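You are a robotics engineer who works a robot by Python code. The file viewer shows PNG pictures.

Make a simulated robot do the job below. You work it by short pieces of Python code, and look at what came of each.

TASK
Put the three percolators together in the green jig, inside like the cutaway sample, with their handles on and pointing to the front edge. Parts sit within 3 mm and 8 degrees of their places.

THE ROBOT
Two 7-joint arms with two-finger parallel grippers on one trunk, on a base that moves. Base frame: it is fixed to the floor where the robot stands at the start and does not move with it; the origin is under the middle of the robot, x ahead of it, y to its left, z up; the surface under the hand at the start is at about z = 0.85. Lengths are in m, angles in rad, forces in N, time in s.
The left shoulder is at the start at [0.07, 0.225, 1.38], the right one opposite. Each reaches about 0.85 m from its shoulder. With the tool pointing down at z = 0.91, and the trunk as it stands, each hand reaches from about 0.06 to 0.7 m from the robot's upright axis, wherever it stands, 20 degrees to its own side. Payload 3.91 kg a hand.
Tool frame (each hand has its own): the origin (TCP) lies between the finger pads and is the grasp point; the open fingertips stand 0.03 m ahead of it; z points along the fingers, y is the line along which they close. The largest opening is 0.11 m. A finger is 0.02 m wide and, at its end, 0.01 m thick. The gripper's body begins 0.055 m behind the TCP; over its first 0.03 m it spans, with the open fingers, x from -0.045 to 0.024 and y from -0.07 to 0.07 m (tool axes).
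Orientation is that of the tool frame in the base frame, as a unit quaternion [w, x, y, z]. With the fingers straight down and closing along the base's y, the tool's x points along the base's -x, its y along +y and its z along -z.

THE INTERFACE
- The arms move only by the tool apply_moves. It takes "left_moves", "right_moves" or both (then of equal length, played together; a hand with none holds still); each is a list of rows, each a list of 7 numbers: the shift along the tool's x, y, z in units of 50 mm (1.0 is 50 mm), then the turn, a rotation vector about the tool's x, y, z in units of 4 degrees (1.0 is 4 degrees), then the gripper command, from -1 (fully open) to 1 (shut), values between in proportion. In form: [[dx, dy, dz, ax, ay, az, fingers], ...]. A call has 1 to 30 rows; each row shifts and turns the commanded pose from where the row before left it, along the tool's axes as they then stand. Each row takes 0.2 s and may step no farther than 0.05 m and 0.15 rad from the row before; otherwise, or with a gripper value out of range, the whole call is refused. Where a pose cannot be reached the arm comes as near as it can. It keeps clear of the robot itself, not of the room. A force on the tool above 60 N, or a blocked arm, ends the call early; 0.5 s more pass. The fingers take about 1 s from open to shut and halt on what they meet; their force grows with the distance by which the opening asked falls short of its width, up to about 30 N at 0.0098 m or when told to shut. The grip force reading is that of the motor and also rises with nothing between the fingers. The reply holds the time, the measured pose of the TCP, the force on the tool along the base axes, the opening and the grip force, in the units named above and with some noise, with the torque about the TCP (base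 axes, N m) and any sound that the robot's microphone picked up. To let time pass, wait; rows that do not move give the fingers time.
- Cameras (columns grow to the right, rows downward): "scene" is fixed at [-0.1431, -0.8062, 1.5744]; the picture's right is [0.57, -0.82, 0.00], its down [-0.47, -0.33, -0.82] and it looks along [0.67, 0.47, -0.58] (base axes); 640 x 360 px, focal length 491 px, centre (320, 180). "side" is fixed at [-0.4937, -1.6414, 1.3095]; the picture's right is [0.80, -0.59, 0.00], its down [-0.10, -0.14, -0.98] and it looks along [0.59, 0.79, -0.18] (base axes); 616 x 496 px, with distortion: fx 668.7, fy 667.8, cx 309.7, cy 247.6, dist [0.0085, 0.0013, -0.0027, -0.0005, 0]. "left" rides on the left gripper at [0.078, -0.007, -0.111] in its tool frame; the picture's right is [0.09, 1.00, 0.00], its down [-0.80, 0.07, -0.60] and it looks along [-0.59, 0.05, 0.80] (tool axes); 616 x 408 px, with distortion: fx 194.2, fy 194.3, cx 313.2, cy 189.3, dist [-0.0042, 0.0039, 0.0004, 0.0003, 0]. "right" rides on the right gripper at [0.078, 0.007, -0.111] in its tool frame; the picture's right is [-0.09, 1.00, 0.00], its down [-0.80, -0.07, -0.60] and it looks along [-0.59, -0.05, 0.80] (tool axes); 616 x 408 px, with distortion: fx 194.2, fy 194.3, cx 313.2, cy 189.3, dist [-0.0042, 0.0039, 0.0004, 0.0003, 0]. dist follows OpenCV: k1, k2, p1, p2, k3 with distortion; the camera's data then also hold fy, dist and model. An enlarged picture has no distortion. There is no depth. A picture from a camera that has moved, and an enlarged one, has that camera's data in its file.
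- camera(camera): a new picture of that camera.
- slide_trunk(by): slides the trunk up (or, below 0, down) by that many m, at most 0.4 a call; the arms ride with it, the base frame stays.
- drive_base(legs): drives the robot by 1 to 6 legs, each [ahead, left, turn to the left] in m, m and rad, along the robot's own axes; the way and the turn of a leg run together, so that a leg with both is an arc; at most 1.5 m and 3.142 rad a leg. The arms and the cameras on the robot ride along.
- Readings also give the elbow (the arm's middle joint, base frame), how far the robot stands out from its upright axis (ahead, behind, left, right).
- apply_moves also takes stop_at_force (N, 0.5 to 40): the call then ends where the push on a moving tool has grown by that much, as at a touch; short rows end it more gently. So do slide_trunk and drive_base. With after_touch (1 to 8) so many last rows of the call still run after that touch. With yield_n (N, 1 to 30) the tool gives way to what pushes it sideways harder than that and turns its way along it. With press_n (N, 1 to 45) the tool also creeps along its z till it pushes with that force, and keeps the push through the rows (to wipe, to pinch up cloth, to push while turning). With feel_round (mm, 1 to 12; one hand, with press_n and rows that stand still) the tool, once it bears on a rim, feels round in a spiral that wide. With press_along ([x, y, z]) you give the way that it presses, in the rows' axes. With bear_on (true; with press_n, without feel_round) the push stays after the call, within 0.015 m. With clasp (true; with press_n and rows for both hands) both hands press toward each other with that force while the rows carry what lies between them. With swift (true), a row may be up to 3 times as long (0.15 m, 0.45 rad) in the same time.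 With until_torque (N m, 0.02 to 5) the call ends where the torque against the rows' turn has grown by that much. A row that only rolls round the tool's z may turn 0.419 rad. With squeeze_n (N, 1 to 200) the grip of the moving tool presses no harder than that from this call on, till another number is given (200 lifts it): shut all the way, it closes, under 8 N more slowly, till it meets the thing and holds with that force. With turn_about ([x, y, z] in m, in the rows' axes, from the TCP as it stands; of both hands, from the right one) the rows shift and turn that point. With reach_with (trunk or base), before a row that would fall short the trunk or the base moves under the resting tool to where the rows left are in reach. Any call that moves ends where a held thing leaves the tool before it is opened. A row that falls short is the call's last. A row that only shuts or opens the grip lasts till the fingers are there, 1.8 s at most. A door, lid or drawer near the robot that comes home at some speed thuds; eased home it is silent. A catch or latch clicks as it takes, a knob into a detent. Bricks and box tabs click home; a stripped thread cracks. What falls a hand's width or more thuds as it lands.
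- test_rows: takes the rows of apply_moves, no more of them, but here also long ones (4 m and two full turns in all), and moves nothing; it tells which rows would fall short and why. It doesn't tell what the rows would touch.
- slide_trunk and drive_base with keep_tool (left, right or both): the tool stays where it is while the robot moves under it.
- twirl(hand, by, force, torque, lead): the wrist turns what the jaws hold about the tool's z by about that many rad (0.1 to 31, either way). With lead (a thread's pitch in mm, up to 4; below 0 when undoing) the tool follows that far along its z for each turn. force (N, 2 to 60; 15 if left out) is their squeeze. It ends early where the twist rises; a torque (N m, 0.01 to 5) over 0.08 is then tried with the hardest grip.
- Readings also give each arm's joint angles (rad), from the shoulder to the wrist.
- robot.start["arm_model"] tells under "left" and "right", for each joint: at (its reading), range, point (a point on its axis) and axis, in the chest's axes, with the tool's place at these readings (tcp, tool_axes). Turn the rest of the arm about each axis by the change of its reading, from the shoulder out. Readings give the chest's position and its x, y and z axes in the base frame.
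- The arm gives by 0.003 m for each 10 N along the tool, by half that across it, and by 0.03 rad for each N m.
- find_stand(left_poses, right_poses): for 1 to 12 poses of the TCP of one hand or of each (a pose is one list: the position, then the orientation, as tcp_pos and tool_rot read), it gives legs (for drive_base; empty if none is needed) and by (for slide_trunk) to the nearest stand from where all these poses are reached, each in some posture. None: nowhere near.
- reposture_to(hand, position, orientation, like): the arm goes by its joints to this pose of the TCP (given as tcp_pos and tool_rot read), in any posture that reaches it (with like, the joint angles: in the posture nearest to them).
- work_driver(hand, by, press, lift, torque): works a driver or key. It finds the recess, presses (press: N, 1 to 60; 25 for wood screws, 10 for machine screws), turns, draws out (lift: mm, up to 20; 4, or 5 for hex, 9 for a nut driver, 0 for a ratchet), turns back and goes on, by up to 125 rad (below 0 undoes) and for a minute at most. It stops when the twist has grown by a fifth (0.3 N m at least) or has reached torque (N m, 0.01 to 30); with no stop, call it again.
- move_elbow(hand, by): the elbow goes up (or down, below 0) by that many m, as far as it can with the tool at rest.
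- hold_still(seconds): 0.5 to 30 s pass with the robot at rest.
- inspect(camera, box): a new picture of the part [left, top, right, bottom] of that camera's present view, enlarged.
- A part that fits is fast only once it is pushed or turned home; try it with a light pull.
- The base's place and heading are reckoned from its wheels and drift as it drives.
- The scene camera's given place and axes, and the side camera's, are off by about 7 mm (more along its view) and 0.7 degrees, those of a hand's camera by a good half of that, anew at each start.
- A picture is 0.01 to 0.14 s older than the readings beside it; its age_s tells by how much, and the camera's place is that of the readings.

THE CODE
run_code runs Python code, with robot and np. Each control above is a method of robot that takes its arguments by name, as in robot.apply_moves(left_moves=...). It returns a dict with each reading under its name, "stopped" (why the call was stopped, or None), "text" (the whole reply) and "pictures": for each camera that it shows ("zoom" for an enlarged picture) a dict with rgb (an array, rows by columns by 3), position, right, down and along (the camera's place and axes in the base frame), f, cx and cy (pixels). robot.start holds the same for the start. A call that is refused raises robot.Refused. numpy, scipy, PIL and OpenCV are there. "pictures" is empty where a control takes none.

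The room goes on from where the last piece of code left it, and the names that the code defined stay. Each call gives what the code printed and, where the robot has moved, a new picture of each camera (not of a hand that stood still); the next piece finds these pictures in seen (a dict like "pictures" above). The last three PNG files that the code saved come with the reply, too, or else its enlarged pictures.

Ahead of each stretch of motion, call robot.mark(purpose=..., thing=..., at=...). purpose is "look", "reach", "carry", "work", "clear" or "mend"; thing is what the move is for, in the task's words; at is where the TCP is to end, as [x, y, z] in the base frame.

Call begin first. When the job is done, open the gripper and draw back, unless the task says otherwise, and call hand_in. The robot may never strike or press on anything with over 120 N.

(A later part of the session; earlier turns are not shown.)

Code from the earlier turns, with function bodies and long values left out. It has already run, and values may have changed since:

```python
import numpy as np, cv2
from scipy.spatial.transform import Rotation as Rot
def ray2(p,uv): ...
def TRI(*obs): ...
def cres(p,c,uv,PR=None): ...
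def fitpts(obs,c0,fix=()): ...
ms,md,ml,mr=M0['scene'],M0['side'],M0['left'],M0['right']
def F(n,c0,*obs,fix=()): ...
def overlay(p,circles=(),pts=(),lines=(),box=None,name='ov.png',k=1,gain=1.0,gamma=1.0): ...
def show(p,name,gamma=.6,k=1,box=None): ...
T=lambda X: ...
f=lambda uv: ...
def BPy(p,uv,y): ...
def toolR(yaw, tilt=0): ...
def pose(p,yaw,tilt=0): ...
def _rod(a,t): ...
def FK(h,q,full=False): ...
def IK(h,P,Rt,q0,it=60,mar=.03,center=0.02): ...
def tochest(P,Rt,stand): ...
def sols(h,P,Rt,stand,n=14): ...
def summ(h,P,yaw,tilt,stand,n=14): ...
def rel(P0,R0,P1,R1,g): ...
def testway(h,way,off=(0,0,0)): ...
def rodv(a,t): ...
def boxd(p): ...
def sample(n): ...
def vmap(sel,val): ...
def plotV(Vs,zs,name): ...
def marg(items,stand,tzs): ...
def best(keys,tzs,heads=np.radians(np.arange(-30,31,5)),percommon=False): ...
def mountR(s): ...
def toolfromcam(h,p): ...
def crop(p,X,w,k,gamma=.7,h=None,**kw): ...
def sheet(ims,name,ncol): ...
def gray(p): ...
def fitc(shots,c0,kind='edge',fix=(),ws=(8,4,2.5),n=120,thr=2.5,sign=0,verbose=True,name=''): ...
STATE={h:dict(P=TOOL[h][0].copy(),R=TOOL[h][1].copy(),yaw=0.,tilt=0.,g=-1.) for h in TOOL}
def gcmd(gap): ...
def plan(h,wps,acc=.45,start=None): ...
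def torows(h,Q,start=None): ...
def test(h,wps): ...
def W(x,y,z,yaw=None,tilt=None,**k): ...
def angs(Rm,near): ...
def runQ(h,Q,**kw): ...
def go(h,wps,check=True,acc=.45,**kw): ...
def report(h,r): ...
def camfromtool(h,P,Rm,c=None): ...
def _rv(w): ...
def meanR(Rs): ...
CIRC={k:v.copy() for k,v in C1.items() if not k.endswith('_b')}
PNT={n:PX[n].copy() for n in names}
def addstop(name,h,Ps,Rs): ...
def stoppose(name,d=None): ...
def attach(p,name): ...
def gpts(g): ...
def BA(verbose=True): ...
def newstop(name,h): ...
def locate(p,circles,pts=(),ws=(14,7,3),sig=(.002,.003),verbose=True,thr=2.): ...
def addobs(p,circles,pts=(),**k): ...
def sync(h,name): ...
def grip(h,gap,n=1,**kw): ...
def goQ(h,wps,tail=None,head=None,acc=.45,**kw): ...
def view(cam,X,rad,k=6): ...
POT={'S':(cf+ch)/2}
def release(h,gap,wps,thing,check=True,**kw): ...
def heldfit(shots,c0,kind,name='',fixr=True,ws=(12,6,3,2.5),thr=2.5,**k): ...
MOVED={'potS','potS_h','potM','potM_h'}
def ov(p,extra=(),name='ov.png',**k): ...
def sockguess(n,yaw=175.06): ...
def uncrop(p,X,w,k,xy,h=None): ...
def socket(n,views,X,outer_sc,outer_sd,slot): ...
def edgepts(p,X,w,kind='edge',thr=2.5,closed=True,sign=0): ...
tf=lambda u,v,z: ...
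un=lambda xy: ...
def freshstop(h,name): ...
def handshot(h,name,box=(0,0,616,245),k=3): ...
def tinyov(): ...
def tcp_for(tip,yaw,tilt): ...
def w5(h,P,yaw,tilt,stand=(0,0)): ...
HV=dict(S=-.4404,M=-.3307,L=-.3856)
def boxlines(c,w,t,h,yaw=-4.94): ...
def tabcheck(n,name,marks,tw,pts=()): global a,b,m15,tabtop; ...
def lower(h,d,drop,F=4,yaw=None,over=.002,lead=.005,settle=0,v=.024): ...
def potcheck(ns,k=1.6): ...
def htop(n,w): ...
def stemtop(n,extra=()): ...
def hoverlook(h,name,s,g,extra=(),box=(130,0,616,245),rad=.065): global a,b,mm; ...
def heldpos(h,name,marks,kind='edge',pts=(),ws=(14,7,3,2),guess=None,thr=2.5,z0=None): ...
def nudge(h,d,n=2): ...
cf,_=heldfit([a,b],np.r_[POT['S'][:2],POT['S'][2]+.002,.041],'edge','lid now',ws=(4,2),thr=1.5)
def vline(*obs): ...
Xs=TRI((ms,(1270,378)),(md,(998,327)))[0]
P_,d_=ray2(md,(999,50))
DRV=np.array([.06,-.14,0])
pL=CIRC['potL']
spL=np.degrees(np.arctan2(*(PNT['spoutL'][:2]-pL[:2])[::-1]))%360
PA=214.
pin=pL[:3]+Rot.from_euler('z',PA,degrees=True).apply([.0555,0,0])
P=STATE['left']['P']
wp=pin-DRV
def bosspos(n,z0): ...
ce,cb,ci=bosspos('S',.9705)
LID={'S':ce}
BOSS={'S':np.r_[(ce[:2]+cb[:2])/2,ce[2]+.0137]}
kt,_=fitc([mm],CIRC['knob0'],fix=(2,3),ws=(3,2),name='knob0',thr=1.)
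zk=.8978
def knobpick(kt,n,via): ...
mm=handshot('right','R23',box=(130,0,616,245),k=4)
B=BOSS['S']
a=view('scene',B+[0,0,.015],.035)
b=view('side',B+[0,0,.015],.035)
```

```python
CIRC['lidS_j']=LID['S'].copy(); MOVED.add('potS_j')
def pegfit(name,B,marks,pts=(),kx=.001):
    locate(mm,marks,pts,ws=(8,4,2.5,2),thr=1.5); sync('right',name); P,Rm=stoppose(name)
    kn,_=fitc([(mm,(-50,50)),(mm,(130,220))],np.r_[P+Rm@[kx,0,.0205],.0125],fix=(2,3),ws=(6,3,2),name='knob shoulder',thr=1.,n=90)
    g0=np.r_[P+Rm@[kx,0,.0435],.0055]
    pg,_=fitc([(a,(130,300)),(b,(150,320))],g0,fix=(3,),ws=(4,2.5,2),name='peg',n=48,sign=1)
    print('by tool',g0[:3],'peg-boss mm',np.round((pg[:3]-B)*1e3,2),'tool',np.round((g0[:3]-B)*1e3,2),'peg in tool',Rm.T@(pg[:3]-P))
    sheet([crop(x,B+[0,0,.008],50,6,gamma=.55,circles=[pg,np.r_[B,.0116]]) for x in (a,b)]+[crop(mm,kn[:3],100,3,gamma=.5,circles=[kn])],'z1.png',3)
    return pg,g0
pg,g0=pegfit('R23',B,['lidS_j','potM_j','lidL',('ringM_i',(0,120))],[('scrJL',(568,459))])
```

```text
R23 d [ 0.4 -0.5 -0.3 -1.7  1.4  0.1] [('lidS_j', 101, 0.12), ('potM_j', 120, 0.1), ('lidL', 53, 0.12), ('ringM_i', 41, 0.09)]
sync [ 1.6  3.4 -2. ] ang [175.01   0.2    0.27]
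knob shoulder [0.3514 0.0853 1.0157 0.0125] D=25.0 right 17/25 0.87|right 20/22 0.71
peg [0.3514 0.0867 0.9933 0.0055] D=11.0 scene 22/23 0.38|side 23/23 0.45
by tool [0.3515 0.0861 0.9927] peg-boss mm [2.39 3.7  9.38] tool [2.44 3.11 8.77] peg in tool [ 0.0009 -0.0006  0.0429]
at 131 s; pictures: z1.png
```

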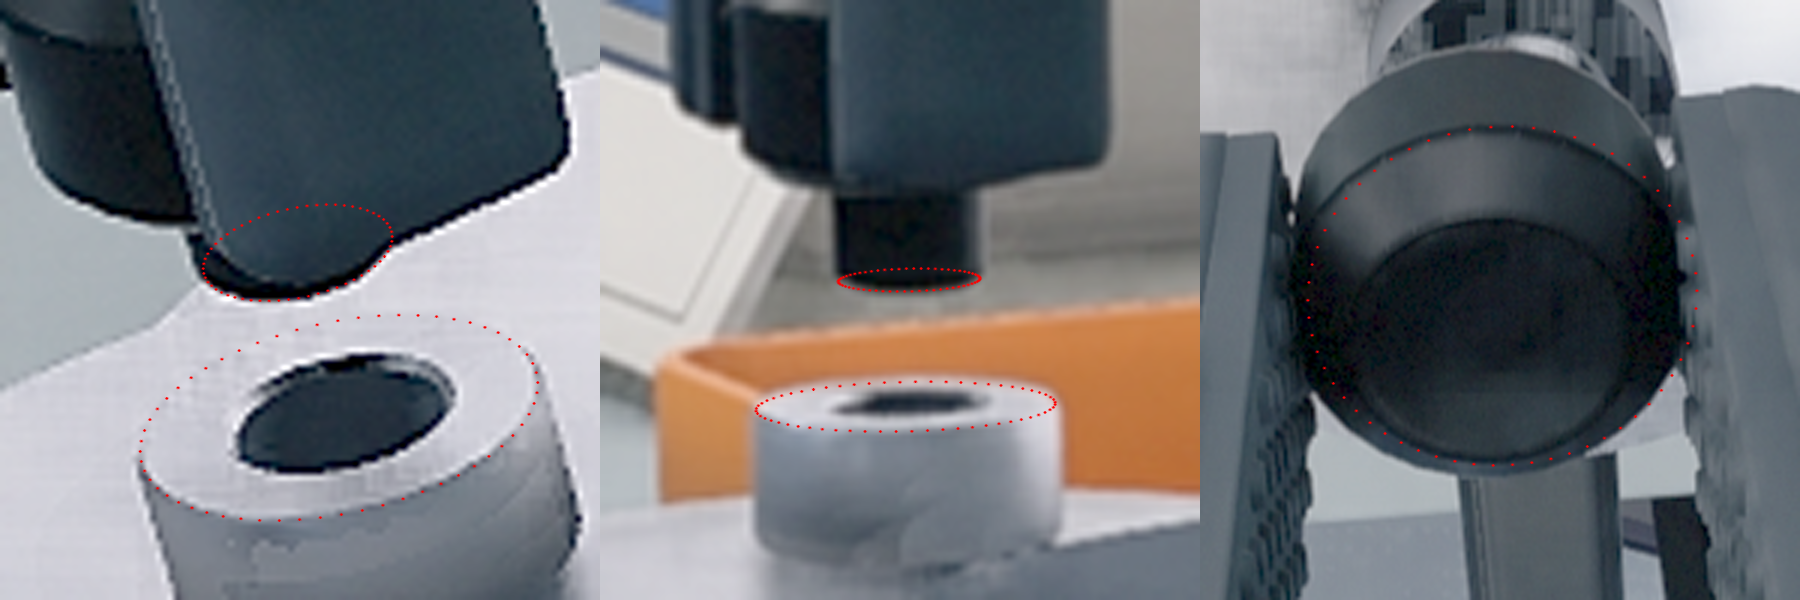

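```python
pe=(pg[:3]+g0[:3])/2; P,Rm=stoppose('R23'); KREL=Rm.T@(pe-P)
def approach(h,d,dz):
    s=STATE[h]; P0=s['P'].copy(); d=np.r_[d[:2],0]
    return runQ(h,np.array([np.r_[P0+d*f1-[0,0,dz*f2],s['yaw'],s['tilt'],s['g']] for f1,f2 in ((.7,.3),(1,.7),(1,1))]))
r=approach('right',B-pe,pe[2]-B[2]-.0028)
def pegcheck(name,B,marks,pts=()):
    global mm,a,b
    mm=handshot('right',name,box=(130,0,616,245),k=4); locate(mm,marks,pts,ws=(8,4,2.5,2),thr=1.5); sync('right',name); P,Rm=stoppose(name)
    pe=P+Rm@KREL; print('peg-boss mm',np.round((pe-B)*1e3,2))
    a=view('scene',B+[0,0,.01],.03); b=view('side',B+[0,0,.01],.03)
    sheet([crop(x,B+[0,0,.008],50,5,gamma=.55,circles=[np.r_[pe,.0055],np.r_[B,.0116]]) for x in (a,b)],'z1.png',2); return pe
pe=pegcheck('R24',B,['lidS_j','potM_j','lidL',('ringM_i',(0,120))])
```

```text
t=132.9 right stop: None | at [0.3465 0.082  1.0302] err mm [-1.7 -1.   0.2] read-err [-0.1 -0.7 -0.1] ang [175.14   0.13   0.26] F [-0.2, 0.4, 0.5] gap 0.0244 grip 29.9
   q [1.674, -0.08, -1.955, 1.705, -1.171, 0.049, 0.293] elbow [0.3672, -0.1839, 1.406] chest z 1.384
R24 d [ 0.5 -1.1  0.3 -2.3  1.7  0.2] [('lidS_j', 103, 0.13), ('potM_j', 119, 0.13), ('lidL', 48, 0.09), ('ringM_i', 41, 0.09)]
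sync [-0.4 -1.9  0.4] ang [175.04   0.13   0.31]
peg-boss mm [-0.34 -1.96  3.17]
at 133 s; pictures: scene, right, side, z1.png
```

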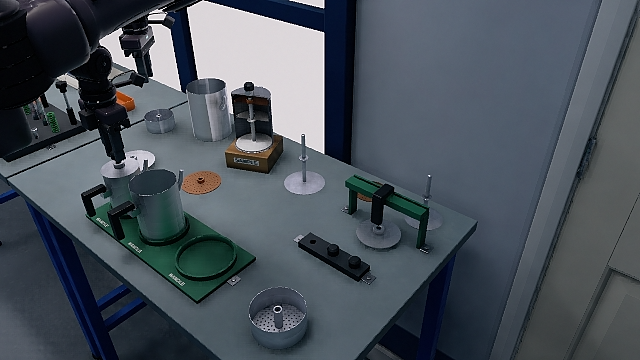

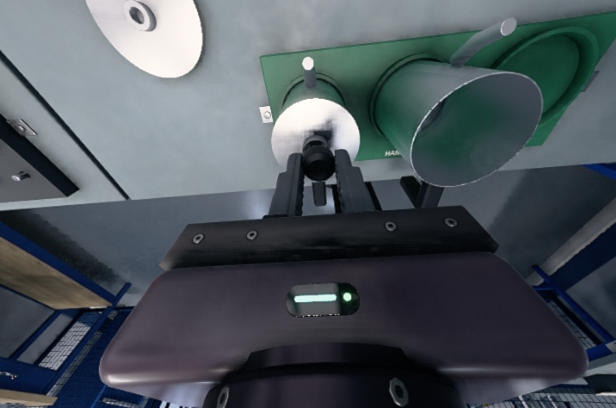

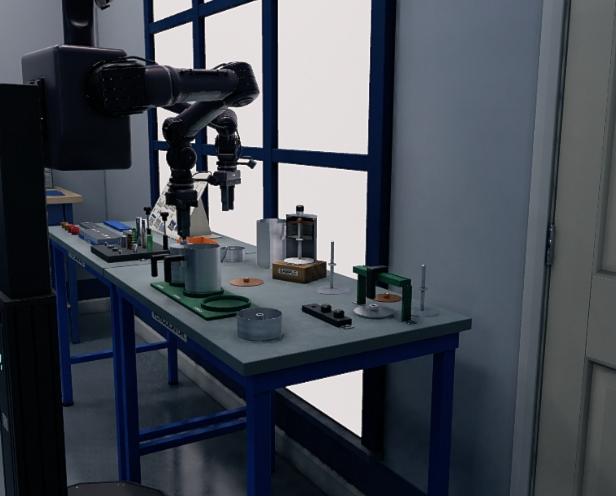

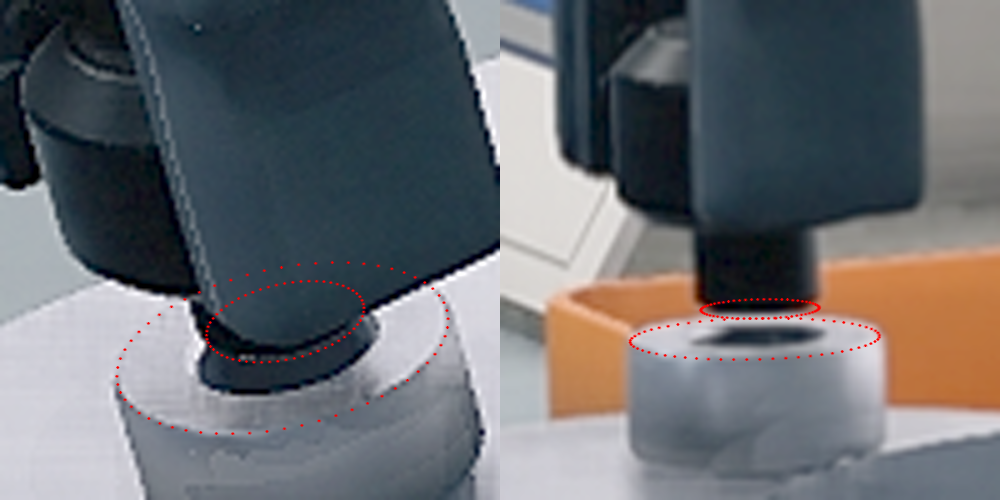

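```python
r=lower('right',np.array([.0005,.0014,0]),.0035+.0095,F=8,over=.003,lead=.0005,settle=1)
pe=pegcheck('R25',B,['potM_j','lidL',('ringM_i',(0,120))])
```

```text
shift mm [0.5 1.4 0. ] drop 13.0 rows 6
t=134.3 right stop: stopped in row 5 (right hand): the force on the tool changed by as much as was asked; the commanded pose now lies on the row's line, as far along as the tool got | at [0.3483 0.0808 1.0278] err mm [-0.  -1.7 13.5] read-err [ 0.6 -0.2 14. ] ang [175.06   0.17   0.26] F [-0.2, 0.2, 0.3] gap 0.0244 grip 30.0
   q [1.667, -0.082, -1.96, 1.7, -1.168, 0.044, 0.288] elbow [0.3646, -0.1803, 1.4059] chest z 1.3839
    ["stopped in row 5 (right hand): the force on the tool changed by as much as was asked; the commanded pose now lies on the row's line, as far along as the tool got"]
R25 d [-0.2 -0.7 -1.1 -1.5  2.3  0.7] [('potM_j', 119, 0.1), ('lidL', 48, 0.12), ('ringM_i', 41, 0.11)]
sync [ 0.   0.  -0.9] ang [175.05   0.18   0.26]
peg-boss mm [ 0.15 -2.15 -0.24]
at 134 s; pictures: scene, right, side, z1.png
```

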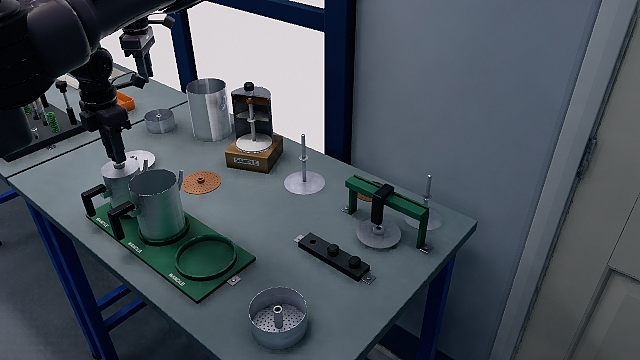

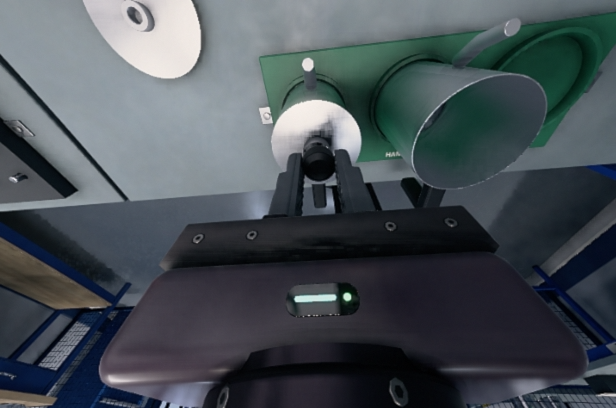

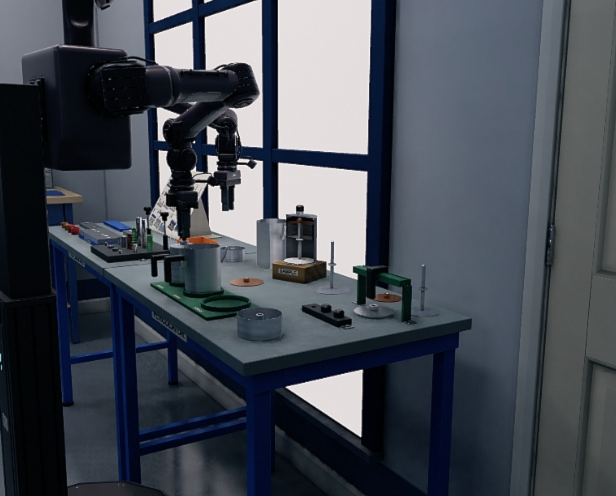

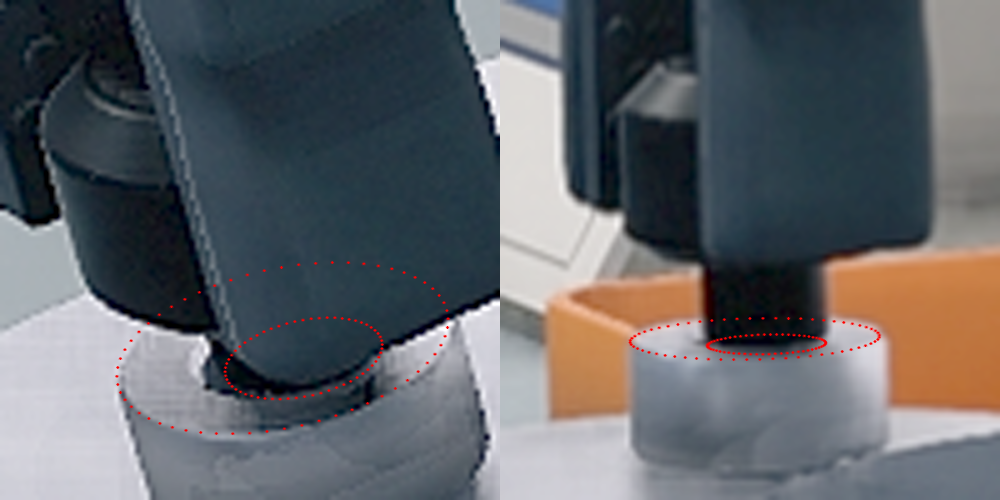

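```python
robot.mark(purpose='mend',thing='lid knob',at=[float(B[0]),float(B[1]),1.018])
r=lower('right',np.array([-.0001,.0019,0]),.0095,F=8,over=.003,lead=-.0008,settle=2)
pe=pegcheck('R26',B,['potM_j','lidL',('ringM_i',(0,120))])
```

```text
shift mm [-0.1  1.9  0. ] drop 9.5 rows 6
t=136.3 right stop: stopped in row 6 (right hand): the force on the tool changed by as much as was asked; the commanded pose now lies on the row's line, as far along as the tool got | at [0.3485 0.0836 1.0193] err mm [0.3 0.9 4.9] read-err [ 0.5 -0.2  4.1] ang [175.05   0.17   0.21] F [-0.7, -0.6, -0.7] gap 0.0244 grip 30.2
   q [1.648, -0.093, -1.972, 1.681, -1.159, 0.031, 0.283] elbow [0.3672, -0.1784, 1.4008] chest z 1.3839
    ['heard: snap', "stopped in row 6 (right hand): the force on the tool changed by as much as was asked; the commanded pose now lies on the row's line, as far along as the tool got"]
R26 d [-0.7 -0.4 -0.3 -2.3  2.1  0.9] [('potM_j', 120, 0.11), ('lidL', 46, 0.08), ('ringM_i', 41, 0.11)]
sync [-0.6 -1.  -0.7] ang [175.05   0.16   0.29]
peg-boss mm [-0.22 -0.37 -8.55]
at 136 s; pictures: scene, right, side, z1.png
```

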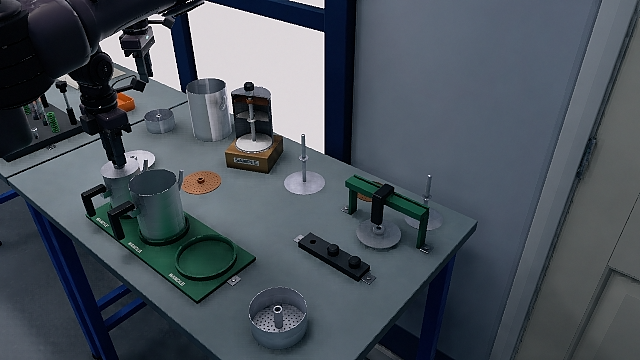

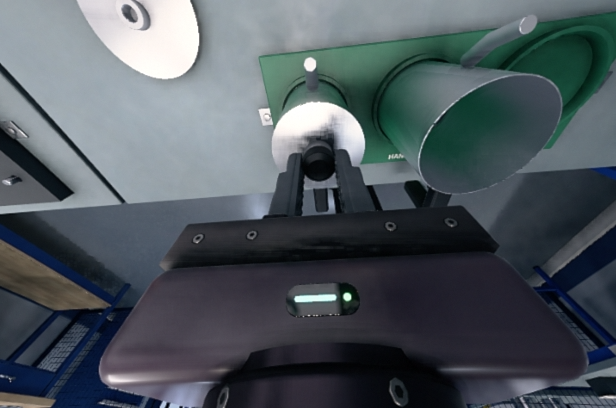

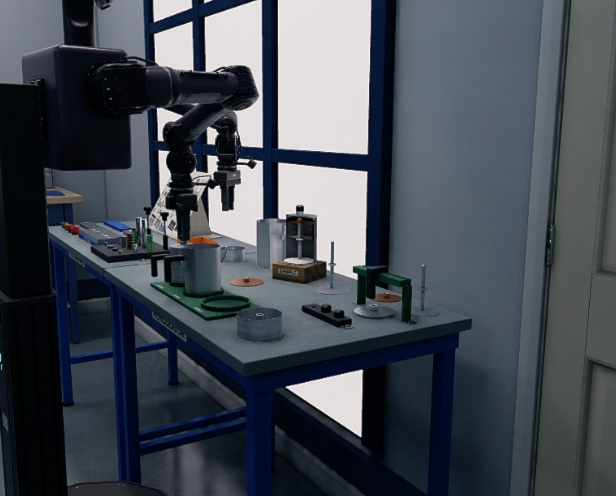

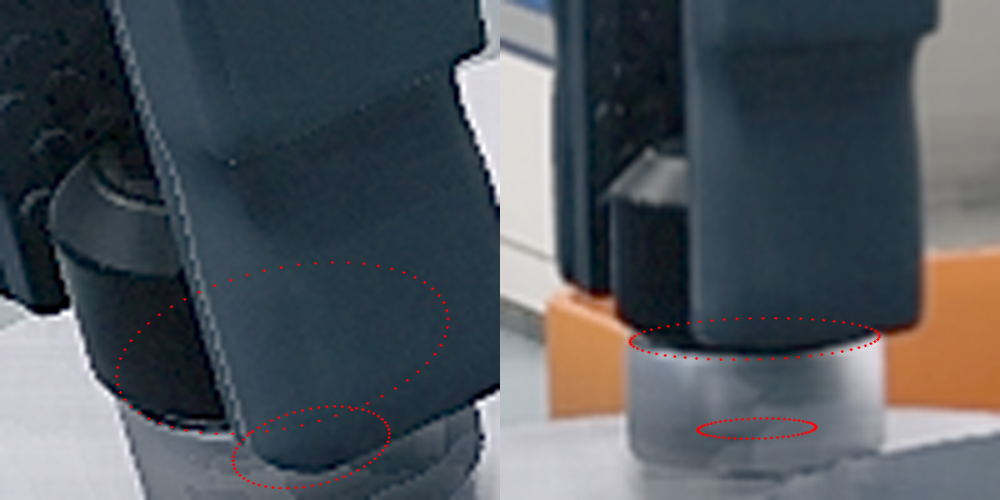

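```python
def stemgrasp(c,zt,yaw,tilt,depth=.026):
    zt_=toolR(yaw,tilt)[:,2]; tip=np.r_[c[:2],zt-depth/2]+zt_*(depth/2)/-zt_[2]; return tip-.03*zt_
sM=CIRC['stemM']; ztM=PNT['stemM'][2]; tS=stemgrasp(sM,ztM,175,-15); print(tS,ztM,w5('right',tS,175,-15,DRV))
wp=tS-DRV+[0,0,.06]; P=STATE['right']['P']
r=release('right',.04,[W(P[0],P[1],1.07,r=.03,v=.12),W(.46,-.12,1.075,175,-5,gap=.03,r=.08),W(*wp,175,-15)],'lid knob')
a=view('scene',[.33,.05,.95],.13,5); b=view('side',[.33,.05,.95],.13,5)
sheet([overlay(x,name=None,gamma=.65,k=1.2) for x in (a,b)],'z1.png',2)
```

```text
[ 0.708  -0.4981  0.972 ] 0.9690351503338218 0.5468532790528936
rows 17
t=140.5 right stop: None | at [ 0.6472 -0.3578  1.0349] err mm [-0.8  0.3  2.9] read-err [-1.3 -0.8  2.7] ang [175.29 -14.83   0.22] F [0.7, 0.9, -0.2] gap 0.0295 grip 0.0
   q [1.698, 0.684, -2.203, 1.105, -0.883, 0.18, -0.962] elbow [0.3155, -0.4042, 1.4068] chest z 1.3849
at 141 s; pictures: scene, right, side, z1.png
```

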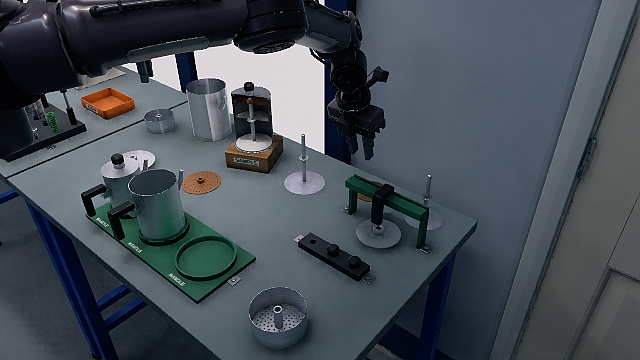

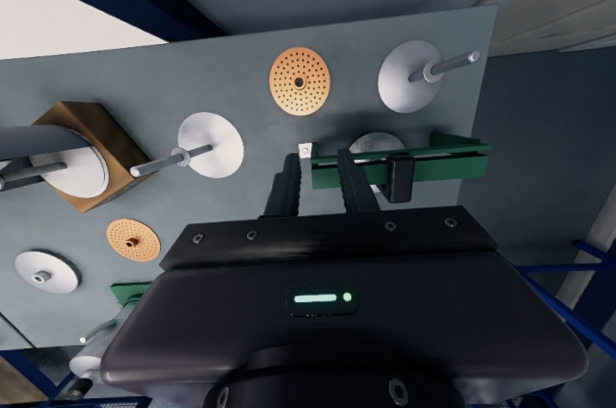

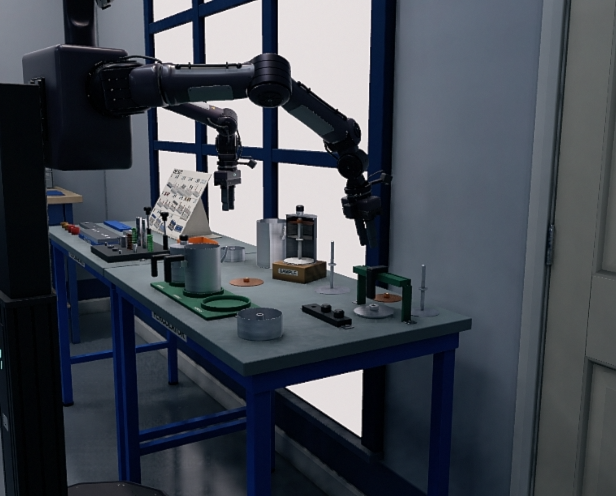

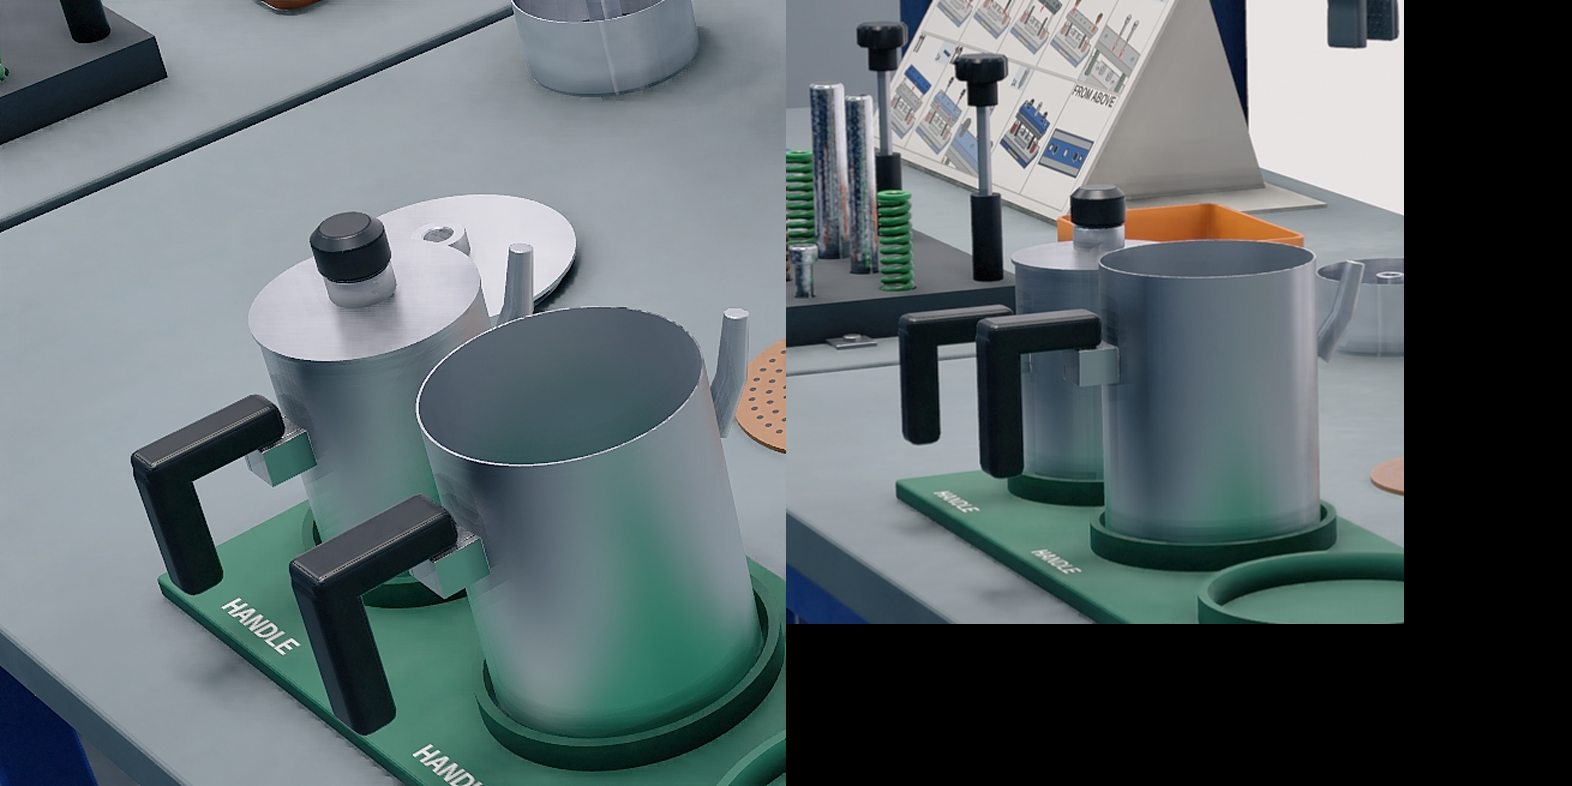

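```python
def testo(h,wps,off): return test(h,[dict(w,p=w['p']-off) for w in wps])
rL=CIRC['ringL_i']; pM=POT['M']; bM=CIRC['baskM']
put=rL[:2]+Rot.from_euler('z',305.6,degrees=True).apply([.0555,0,0])[:2]
tB=stemgrasp(bM,PNT['baskM'][2],206,-20,.02); print(put,tB,w5('left',tB,206,-20,DRV))
_=testo('left',[W(pin[0],pin[1],.985,124),W(pin[0],pin[1],1.03,124),W(.54,.05,1.03,150),W(.48,-.17,1.03,190),W(*put,1.03,215.6),W(*put,.995,215.6),W(*put,1.08,215.6),W(.5,.1,1.07,210,-10),W(tB[0],tB[1],.96,206,-20),W(*tB,206,-20),W(tB[0],tB[1],.98,206,-20),W(pM[0],pM[1]-.007,1.07,280,-20),W(pM[0],pM[1]-.007,.973,280,-20),W(pM[0],pM[1]-.007,1.07,280,-20),W(.522,.03,.96,250,0),W(.522,.03,.883,250,0),W(.5,-.05,1.05,250,0),W(rL[0],rL[1],1.07,220,0),W(rL[0],rL[1],1.02,220,0)],DRV)
tSL=stemgrasp(CIRC['stemL'],.989,175,-12)
_=testo('right',[W(*tS,175,-15),W(tS[0],tS[1],1.1,175,-15),W(.5,-.25,1.17,200,-15),W(pM[0],pM[1],1.14,240,-15),W(pM[0],pM[1],.985,240,-15),W(pM[0],pM[1],1.07,240,-15),W(tSL[0],tSL[1],1.05,175,-12),W(*tSL,175,-12),W(tSL[0],tSL[1],1.08,175,-12),W(rL[0],rL[1],1.175,260,-12),W(rL[0],rL[1],1.005,260,-12),W(rL[0],rL[1],1.08,260,-12),W(.36,-.32,1.06,175,10),W(.29,-.415,.96,175,10),W(.29,-.415,.9,175,10),W(.33,-.38,1.02,175,10),W(.33,-.19,1.095,175,10),W(.33,-.19,1.0,175,10)],DRV)
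hl=tcp_for(tf(.655,HV['L'],.956),175,8); hp=rL[:3]*[1,1,0]+tf(-.067-.0118+.004,0,1.007)
_=testo('right',[W(hl[0],hl[1],1.03,175,8),W(*hl,175,8),W(hl[0],hl[1],1.07,175,8),W(.42,-.24,1.125,175,8),W(hp[0],hp[1],1.125,175,8),W(*hp,175,8),W(hp[0],hp[1],1.08,175,8),W(.48,-.4,1.0,175,0),W(.48,-.4,.9,175,0),W(.45,-.2,1.08,175,0),W(pM[0],pM[1],1.08,175,0),W(pM[0],pM[1],1.035,175,0)],DRV)
tinyov()
```

```text
[ 0.3587 -0.2352] [0.6541 0.3435 0.896 ] 0.5468250530572918
TEST every row is in reach
TEST right hand would fall short: row 10 (row 10: joint 4 at its end (1 is at the shoulder); short by 0.006 m and 0.017 rad; another posture of the arm reaches the last pose; with reach_with the robot looks for a place from which the rows are in reach)
TEST every row is in reach
at 141 s; pictures: scene, side, t.png
```

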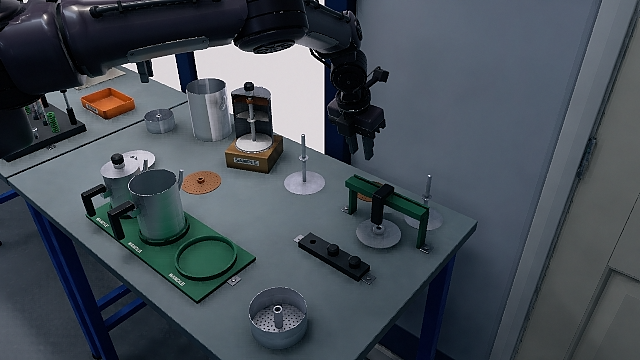

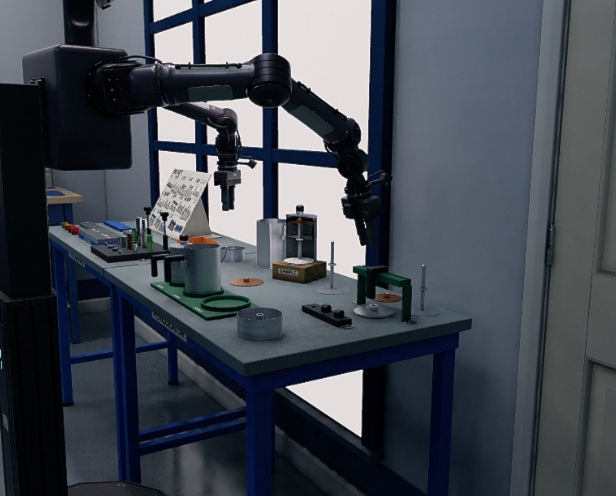

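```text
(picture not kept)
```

```python
robot.mark(purpose='reach',thing='large percolator pot',at=[float(pin[0]),float(pin[1]),.985])
r=robot.drive_base(legs=[[.06,-.14,0.]])
print(r['robot x, y, heading'],r['stopped'])
for h in ('left','right'):
    STATE[h]['P']=STATE[h]['P']+DRV; report(h,r)
MOVED|={'knob0'}
mL=handshot('left','L8',box=(0,0,616,245),k=3); mR=handshot('right','R27',box=(0,0,616,245),k=3)
ov(mL,name='z1.png'); ov(mR,name='z2.png');
```

```text
[0.0621, -0.1464, 0.003] None
t=142.6 left stop: None | at [0.6792 0.1576 1.0613] err mm [-2.2 -5.5  1.3] read-err [-1.5 -4.7  0.7] ang [123.95   0.03  -0.12] F [-0.3, 0.3, -0.2] gap 0.03 grip 0.0
   q [1.742, 0.499, -2.227, 0.993, -1.147, 0.429, -2.009] elbow [0.3967, 0.21, 1.4211] chest z 1.3849
t=142.6 right stop: None | at [ 0.7072 -0.5051  1.0337] err mm [-0.8 -7.   1.7] read-err [-0.3 -6.3  0.6] ang [175.3  -14.97   0.26] F [0.2, 0.0, -0.8] gap 0.0295 grip 0.1
   q [1.696, 0.684, -2.203, 1.107, -0.881, 0.176, -0.962] elbow [0.3682, -0.5497, 1.4049] chest z 1.3849
at 143 s; pictures: scene, right, left, side, z1.png, z2.png
```

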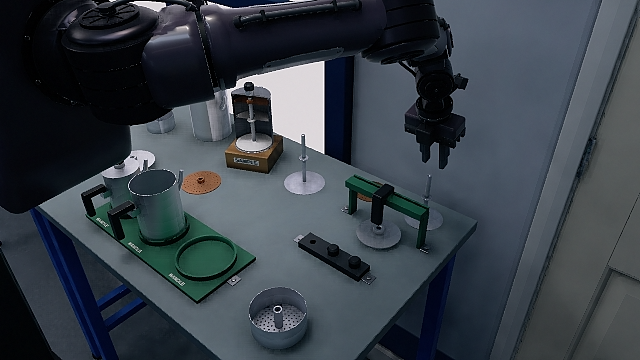

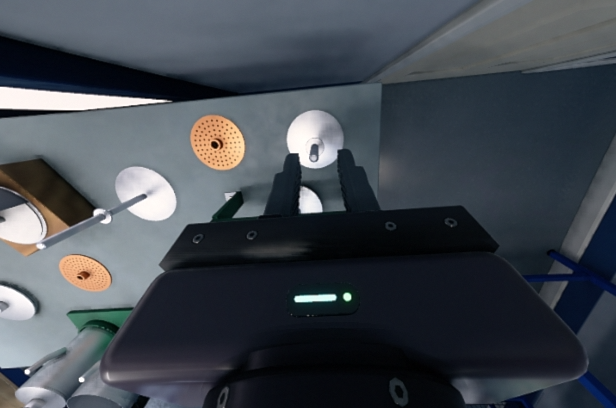

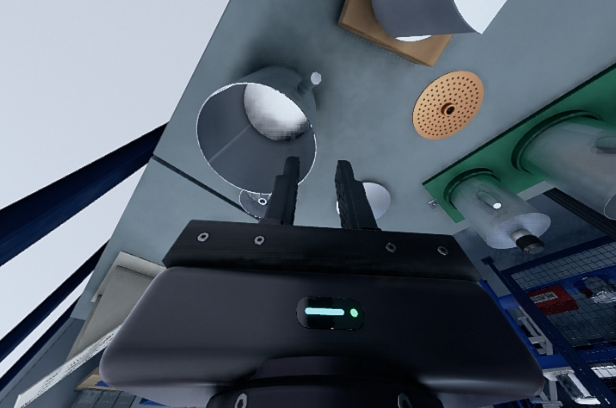

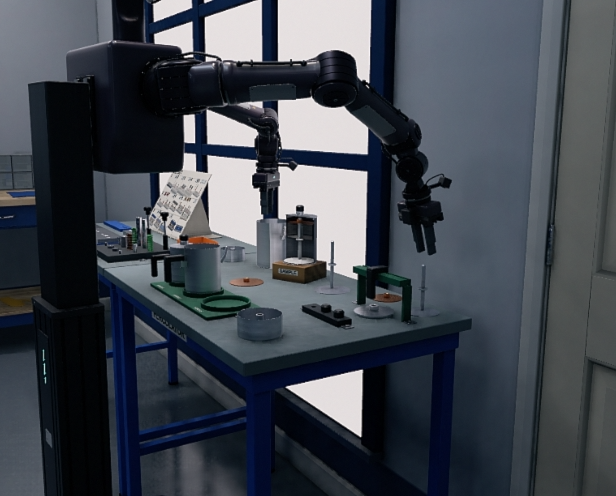

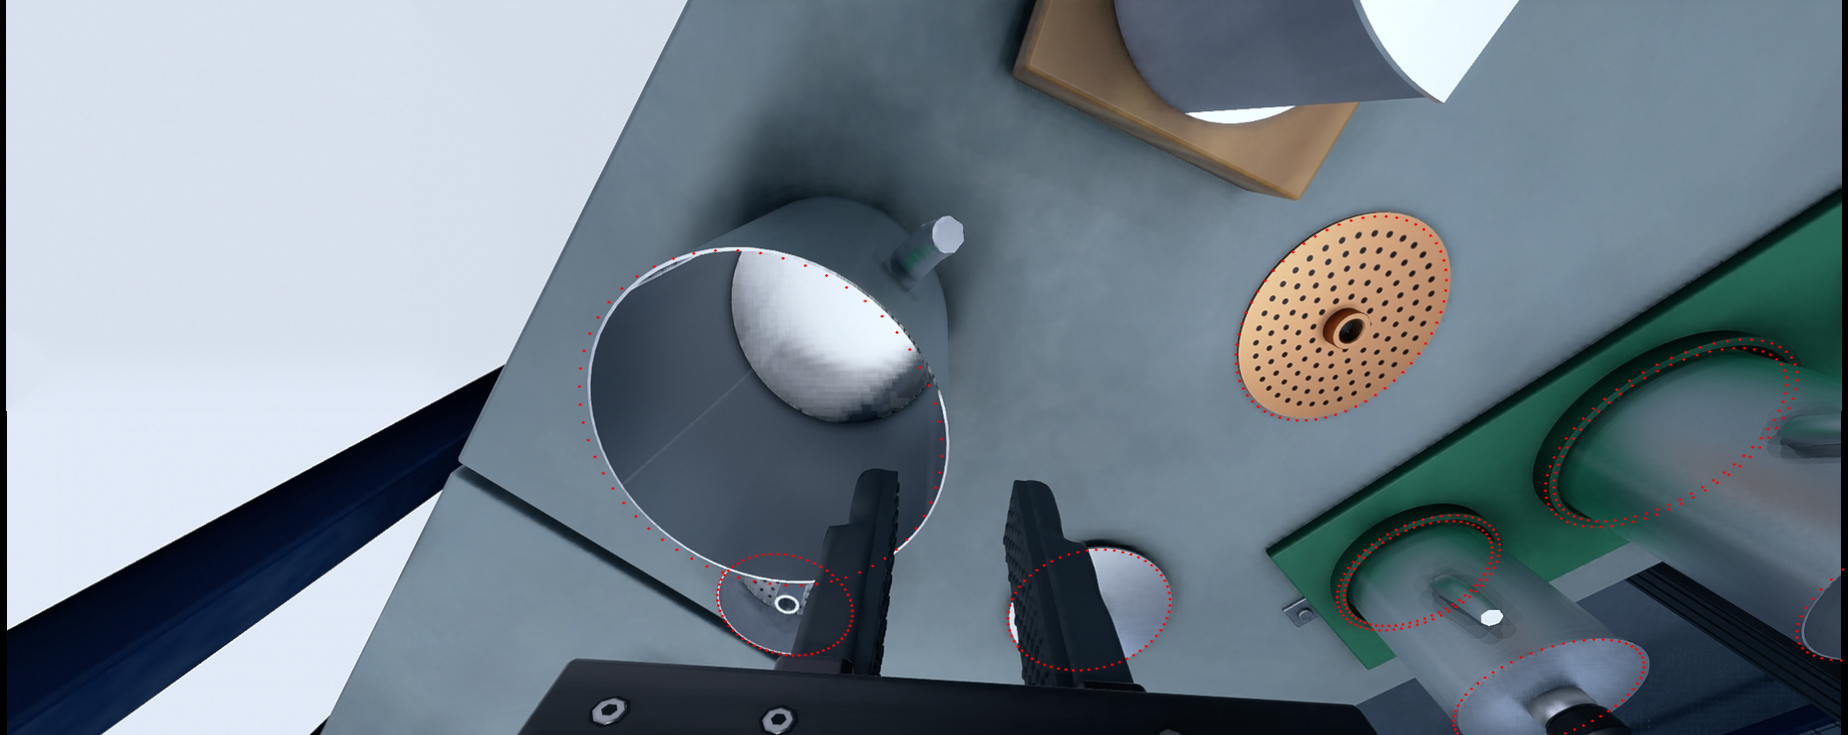

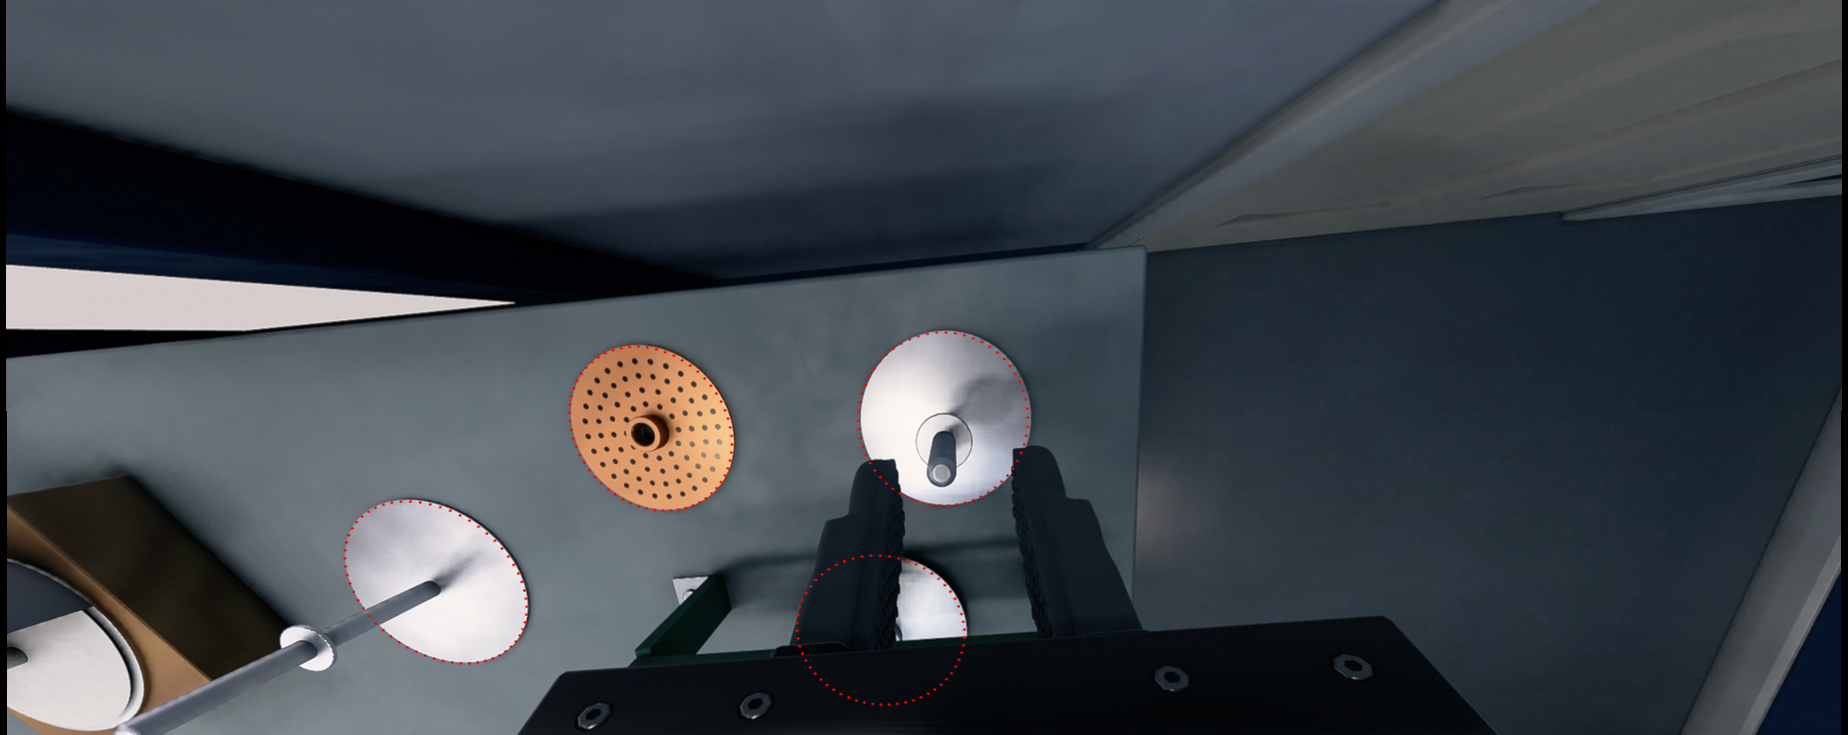

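```python
locate(mL,['spreadL',('lidL',(180,300)),'lidS_j'],[('scrJL',(1303,610)),('jigBL',(1267,552)),('baskM',(787,604)),('spoutL',(947,234))],ws=(8,4,2),sig=(.004,.003)); sync('left','L8')
locate(mR,['stemM','spreadM','stemL'],ws=(6,3,2),sig=(.004,.003)); sync('right','R27')
c1,_=fitc([mL],np.r_[CIRC['potL'][:2],.998,.0555],'ridge',fix=(3,),ws=(14,7,3,2),name='potL hand')
c2,_=fitc([mL,ms,md],c1,'ridge',ws=(3,2),name='potL all')
sp,e=TRI((mL,(947,234)),(ms,(1125,157)),(md,(924,157))); print(sp,e,np.degrees(np.arctan2(*(sp[:2]-c2[:2])[::-1]))%360)
ov(mL,[c2],box=[500,150,1500,700]);
```

```text
L8 d [-1.   1.8 -0.6 -0.1 -1.7  0.7] [('spreadL', 120, 0.07), ('lidL', 41, 0.26), ('lidS_j', 75, 0.11)]
sync [-2.8 -3.3  0.4] ang [124.04  -0.07  -0.08]
R27 d [-0.4  1.5 -0.8  0.3  0.3  1.3] [('stemM', 105, 0.07), ('spreadM', 120, 0.13), ('stemL', 117, 0.12)]
sync [-0.9 -5.2  0.3] ang [175.22 -14.92   0.09]
potL hand [0.7251 0.1928 0.998  0.0555] D=111.0 left 90/90 0.14
potL all [0.7251 0.1933 0.9971 0.0558] D=111.5 left 90/90 0.16|scene 43/49 0.75|side 29/36 0.72
[0.7181 0.1135 0.99  ] [0.4 0.4 0.7] 265.00884180190235
at 143 s; pictures: ov.png
```

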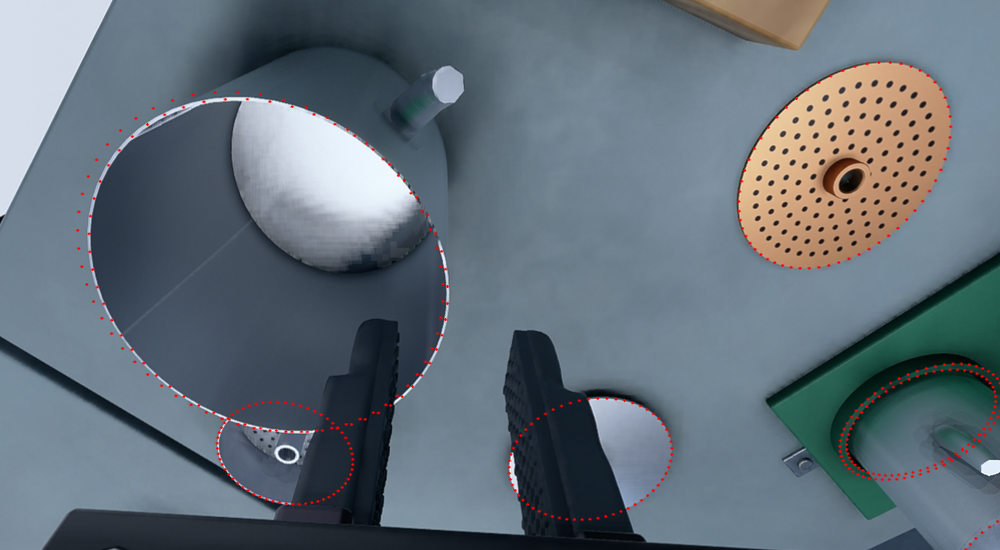

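```python
cL=np.r_[(c1[:2]+c2[:2])/2,.998,.0555]; CIRC['potL'][:]=cL
def pinchW(x,y,z,rot,**k):
    o=Rot.from_euler('z',PA+rot,degrees=True).apply([.055,0,0]); return W(x+o[0],y+o[1],z,124+rot,0,**k)
r=goQ('left',[pinchW(cL[0],cL[1],1.035,0,v=.07,r=.005),pinchW(cL[0],cL[1],.985,0,v=.08,gap=.02)],tail='shut')
assert r['left_finger_gap']<.006 and r['left_grasp_force']>20
mg=handshot('left','L9',box=(130,0,616,245),k=3); locate(mg,['spreadL','lidS_j'],ws=(8,4,2),sig=(.003,.003)); sync('left','L9')
cg,_=fitc([mg],cL,'ridge',fix=(3,),ws=(10,5,3,2),name='potL gripped'); Pg,Rg=stoppose('L9'); PREL=Rg.T@(cg[:3]-Pg); print(PREL)
ov(mg,[cg],box=[0,150,1000,735]);
```

```text
rows 7
t=145.6 left stop: None | at [0.6796 0.1589 0.9869] err mm [ 0.1 -3.4  1.9] read-err [-0.3 -1.8  1.2] ang [124.23  -0.27  -0.1 ] F [-1.1, 0.5, 0.0] gap 0.0032 grip 30.1
   q [1.573, 0.44, -2.239, 0.859, -1.023, 0.417, -2.007] elbow [0.4049, 0.1915, 1.375] chest z 1.3855
L9 d [-0.7  1.9 -0.5  0.1 -0.5 -0.2] [('spreadL', 120, 0.07)]
sync [-0.8 -0.7  1.1] ang [124.16  -0.22  -0.08]
potL gripped [0.7232 0.1926 0.9983 0.0555] D=111.0 left 58/61 0.33
[-0.0006 -0.0542 -0.0121]
at 146 s; pictures: scene, left, side, ov.png
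```

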